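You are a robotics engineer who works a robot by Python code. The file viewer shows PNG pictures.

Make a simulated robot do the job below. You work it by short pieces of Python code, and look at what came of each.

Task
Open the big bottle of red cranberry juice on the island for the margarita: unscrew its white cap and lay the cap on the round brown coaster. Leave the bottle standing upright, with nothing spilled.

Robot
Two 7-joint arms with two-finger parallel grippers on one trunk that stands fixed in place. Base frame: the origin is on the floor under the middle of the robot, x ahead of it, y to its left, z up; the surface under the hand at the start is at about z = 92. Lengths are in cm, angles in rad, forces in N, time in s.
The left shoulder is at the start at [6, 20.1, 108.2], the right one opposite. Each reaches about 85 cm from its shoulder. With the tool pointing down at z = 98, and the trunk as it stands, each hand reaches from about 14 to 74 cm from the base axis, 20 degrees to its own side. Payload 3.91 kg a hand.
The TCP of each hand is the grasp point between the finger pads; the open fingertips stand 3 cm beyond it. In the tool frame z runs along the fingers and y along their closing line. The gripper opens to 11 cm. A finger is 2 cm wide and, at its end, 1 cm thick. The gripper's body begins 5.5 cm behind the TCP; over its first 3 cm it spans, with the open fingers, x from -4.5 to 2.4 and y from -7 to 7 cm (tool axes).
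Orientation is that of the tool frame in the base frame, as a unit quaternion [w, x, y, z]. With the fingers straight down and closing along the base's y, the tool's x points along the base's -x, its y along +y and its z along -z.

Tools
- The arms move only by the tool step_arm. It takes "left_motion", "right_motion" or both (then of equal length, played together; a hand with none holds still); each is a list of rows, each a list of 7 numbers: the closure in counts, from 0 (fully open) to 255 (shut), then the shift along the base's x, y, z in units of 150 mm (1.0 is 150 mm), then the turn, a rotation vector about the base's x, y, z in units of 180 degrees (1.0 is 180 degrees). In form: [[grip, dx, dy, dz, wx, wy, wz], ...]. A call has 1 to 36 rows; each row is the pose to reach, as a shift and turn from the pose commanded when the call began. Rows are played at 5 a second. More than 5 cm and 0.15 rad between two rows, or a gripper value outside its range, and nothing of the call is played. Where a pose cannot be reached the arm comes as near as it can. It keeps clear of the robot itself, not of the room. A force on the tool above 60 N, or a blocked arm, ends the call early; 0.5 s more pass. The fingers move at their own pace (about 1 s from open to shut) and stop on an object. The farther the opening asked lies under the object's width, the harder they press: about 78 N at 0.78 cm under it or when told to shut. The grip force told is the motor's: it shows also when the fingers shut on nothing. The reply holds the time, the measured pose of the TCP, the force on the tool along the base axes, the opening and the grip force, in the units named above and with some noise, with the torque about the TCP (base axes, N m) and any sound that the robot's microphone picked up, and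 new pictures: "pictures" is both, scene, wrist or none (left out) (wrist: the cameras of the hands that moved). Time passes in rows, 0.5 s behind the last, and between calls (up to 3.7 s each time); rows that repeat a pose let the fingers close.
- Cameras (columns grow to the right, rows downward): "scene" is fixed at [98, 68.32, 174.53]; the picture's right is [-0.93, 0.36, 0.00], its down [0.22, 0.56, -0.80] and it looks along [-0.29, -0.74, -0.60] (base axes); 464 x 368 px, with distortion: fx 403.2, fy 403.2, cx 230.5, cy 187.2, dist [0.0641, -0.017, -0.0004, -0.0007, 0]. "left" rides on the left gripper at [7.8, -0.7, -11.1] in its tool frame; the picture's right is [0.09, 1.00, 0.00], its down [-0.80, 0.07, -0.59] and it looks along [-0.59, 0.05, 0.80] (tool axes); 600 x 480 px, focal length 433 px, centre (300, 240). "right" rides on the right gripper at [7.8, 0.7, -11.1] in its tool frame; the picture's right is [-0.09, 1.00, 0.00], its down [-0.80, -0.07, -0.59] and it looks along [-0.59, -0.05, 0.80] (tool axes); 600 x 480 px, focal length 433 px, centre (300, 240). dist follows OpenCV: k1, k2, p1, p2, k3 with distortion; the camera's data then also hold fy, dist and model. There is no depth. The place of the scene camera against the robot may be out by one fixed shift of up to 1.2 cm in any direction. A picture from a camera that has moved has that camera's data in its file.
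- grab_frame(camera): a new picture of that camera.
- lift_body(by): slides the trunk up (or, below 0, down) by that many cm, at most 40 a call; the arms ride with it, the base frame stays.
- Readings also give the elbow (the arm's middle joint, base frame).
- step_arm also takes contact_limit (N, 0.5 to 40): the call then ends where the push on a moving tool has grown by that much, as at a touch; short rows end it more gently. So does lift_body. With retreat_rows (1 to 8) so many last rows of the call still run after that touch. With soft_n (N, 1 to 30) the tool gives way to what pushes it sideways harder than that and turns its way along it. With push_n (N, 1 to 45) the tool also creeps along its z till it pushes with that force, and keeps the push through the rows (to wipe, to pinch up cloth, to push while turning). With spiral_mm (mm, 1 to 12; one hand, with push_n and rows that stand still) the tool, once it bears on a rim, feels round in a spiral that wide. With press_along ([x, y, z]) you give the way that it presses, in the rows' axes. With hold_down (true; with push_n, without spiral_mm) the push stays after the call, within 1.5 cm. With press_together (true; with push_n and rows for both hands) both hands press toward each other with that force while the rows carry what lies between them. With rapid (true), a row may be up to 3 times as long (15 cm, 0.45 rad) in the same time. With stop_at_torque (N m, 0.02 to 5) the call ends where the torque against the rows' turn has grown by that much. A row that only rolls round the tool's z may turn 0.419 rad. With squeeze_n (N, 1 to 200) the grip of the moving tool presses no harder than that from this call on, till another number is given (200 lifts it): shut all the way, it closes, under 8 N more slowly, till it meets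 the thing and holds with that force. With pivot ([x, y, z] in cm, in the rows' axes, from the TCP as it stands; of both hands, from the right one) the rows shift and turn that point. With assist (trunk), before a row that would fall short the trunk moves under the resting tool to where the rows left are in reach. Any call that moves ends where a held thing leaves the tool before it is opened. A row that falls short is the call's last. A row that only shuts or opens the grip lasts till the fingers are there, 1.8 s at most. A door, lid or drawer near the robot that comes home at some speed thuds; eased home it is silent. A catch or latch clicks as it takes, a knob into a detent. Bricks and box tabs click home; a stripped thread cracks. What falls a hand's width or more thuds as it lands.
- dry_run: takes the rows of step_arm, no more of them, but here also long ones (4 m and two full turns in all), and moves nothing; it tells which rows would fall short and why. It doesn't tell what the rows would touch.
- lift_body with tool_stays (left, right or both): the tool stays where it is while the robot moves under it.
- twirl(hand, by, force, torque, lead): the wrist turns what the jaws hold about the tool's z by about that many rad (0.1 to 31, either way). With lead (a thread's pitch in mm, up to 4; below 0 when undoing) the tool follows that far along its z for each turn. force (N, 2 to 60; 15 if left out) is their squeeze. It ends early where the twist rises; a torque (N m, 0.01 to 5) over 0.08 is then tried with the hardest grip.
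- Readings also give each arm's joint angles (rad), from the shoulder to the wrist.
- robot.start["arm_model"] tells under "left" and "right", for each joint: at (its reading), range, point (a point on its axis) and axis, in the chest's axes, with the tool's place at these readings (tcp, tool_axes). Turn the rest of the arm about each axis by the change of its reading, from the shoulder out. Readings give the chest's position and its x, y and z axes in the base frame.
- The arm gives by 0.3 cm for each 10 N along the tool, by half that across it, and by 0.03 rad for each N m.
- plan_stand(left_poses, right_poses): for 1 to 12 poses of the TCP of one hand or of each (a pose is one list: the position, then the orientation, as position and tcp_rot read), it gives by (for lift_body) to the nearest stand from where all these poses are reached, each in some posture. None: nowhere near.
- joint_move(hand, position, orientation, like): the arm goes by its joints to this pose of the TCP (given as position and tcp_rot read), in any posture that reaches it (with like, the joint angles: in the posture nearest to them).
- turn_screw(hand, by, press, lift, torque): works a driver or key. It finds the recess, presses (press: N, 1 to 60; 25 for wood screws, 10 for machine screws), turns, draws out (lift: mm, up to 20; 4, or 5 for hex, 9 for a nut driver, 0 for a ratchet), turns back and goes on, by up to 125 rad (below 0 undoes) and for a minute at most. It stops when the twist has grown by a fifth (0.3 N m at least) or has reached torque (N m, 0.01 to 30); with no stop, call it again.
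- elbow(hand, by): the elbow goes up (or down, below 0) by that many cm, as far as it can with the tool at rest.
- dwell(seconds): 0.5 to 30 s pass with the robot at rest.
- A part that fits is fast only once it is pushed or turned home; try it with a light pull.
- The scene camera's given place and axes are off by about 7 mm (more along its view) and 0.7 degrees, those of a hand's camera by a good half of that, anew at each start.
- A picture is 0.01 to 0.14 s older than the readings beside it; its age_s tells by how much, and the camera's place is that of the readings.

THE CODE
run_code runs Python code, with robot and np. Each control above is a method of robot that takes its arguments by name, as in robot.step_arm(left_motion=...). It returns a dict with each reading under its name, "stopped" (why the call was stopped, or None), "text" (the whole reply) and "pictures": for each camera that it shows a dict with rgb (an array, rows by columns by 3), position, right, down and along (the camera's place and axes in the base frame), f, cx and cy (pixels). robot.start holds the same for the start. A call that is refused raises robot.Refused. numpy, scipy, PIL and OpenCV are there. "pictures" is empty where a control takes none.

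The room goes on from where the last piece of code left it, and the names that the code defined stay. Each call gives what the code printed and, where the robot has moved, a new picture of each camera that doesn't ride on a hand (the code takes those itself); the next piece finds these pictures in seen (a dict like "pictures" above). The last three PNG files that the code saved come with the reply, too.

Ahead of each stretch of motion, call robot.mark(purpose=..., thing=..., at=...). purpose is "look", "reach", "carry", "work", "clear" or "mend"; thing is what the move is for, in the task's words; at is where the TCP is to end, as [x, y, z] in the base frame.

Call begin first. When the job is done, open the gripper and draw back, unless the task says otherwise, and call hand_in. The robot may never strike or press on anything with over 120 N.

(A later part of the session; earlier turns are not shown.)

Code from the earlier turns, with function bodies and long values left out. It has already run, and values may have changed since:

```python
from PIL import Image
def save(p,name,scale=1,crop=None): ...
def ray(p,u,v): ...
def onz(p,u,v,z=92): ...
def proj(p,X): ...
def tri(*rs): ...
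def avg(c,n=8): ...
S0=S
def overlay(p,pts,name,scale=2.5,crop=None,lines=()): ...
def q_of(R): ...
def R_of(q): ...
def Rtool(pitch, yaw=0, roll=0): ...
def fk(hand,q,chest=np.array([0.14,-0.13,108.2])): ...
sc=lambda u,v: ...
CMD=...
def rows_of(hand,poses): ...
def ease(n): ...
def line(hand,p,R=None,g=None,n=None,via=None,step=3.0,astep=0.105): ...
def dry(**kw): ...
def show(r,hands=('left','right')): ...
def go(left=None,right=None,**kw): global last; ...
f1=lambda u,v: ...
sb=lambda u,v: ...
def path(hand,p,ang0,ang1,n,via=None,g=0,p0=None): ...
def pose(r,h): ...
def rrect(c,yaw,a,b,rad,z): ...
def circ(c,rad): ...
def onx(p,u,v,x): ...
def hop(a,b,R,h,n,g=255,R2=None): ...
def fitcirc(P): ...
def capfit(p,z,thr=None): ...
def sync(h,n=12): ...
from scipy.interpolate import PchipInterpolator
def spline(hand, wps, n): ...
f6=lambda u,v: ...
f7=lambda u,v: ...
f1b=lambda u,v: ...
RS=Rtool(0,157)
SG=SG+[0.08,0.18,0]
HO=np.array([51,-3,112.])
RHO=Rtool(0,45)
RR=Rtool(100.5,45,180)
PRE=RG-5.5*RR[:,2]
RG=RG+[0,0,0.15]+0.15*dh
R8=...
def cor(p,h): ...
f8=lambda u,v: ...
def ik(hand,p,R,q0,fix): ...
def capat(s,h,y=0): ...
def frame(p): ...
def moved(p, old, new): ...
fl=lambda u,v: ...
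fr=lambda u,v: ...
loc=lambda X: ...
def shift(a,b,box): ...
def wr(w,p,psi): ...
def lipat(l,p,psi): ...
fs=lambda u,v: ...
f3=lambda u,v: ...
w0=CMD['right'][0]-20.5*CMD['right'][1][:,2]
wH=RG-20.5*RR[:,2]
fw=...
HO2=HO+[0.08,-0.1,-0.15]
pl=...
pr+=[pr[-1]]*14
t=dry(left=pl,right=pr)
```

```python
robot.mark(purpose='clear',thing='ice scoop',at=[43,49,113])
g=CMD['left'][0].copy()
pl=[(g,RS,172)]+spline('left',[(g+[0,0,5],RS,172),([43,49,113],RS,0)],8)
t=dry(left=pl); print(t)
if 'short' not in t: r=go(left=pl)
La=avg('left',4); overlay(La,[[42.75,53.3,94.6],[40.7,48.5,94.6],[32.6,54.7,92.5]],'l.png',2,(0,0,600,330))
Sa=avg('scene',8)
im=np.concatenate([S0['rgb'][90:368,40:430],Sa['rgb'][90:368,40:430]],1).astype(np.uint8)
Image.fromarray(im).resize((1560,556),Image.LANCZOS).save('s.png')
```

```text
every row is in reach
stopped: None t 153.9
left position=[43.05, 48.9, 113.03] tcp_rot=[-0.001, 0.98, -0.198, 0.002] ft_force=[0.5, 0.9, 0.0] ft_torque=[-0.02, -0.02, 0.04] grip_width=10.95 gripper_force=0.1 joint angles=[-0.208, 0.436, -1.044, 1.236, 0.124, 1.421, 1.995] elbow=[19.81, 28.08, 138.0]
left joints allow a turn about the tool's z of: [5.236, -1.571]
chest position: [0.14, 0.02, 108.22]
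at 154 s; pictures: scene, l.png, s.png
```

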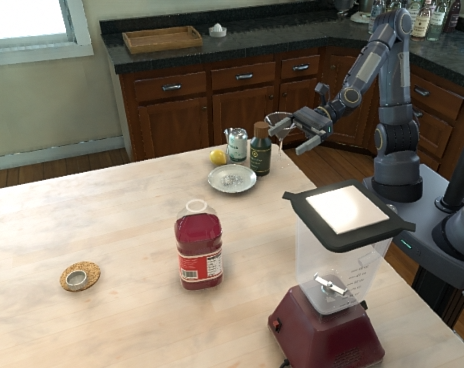

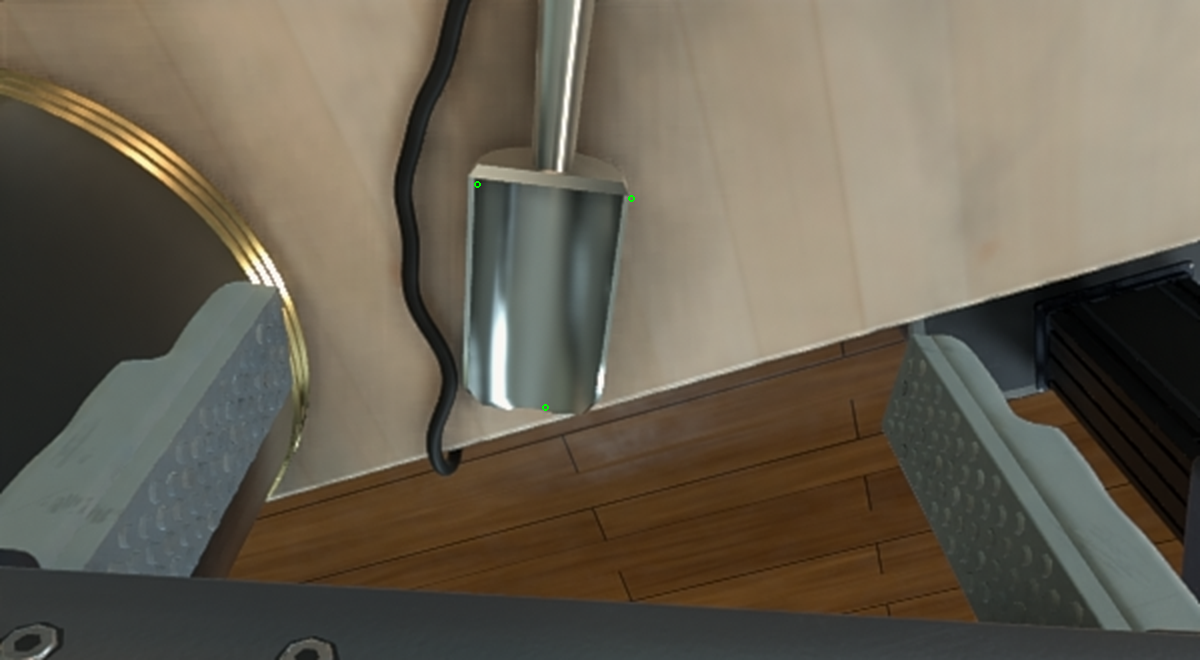

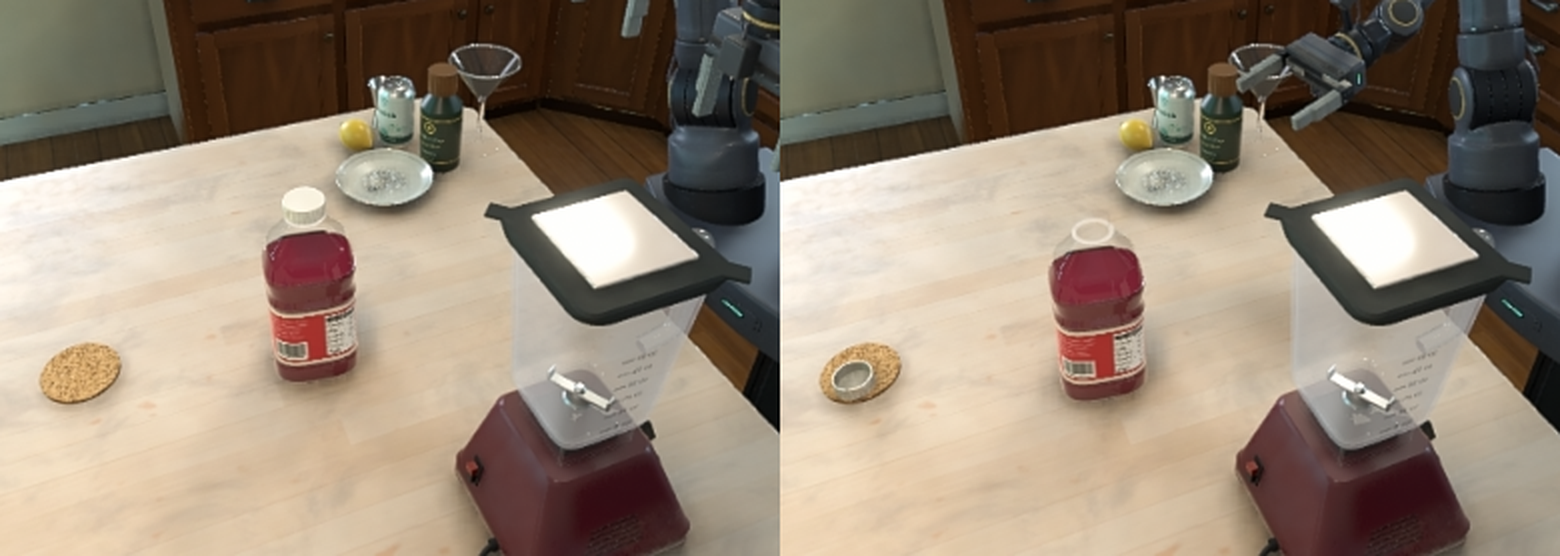

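Request:
hand_in()

```text
Handed in.
```

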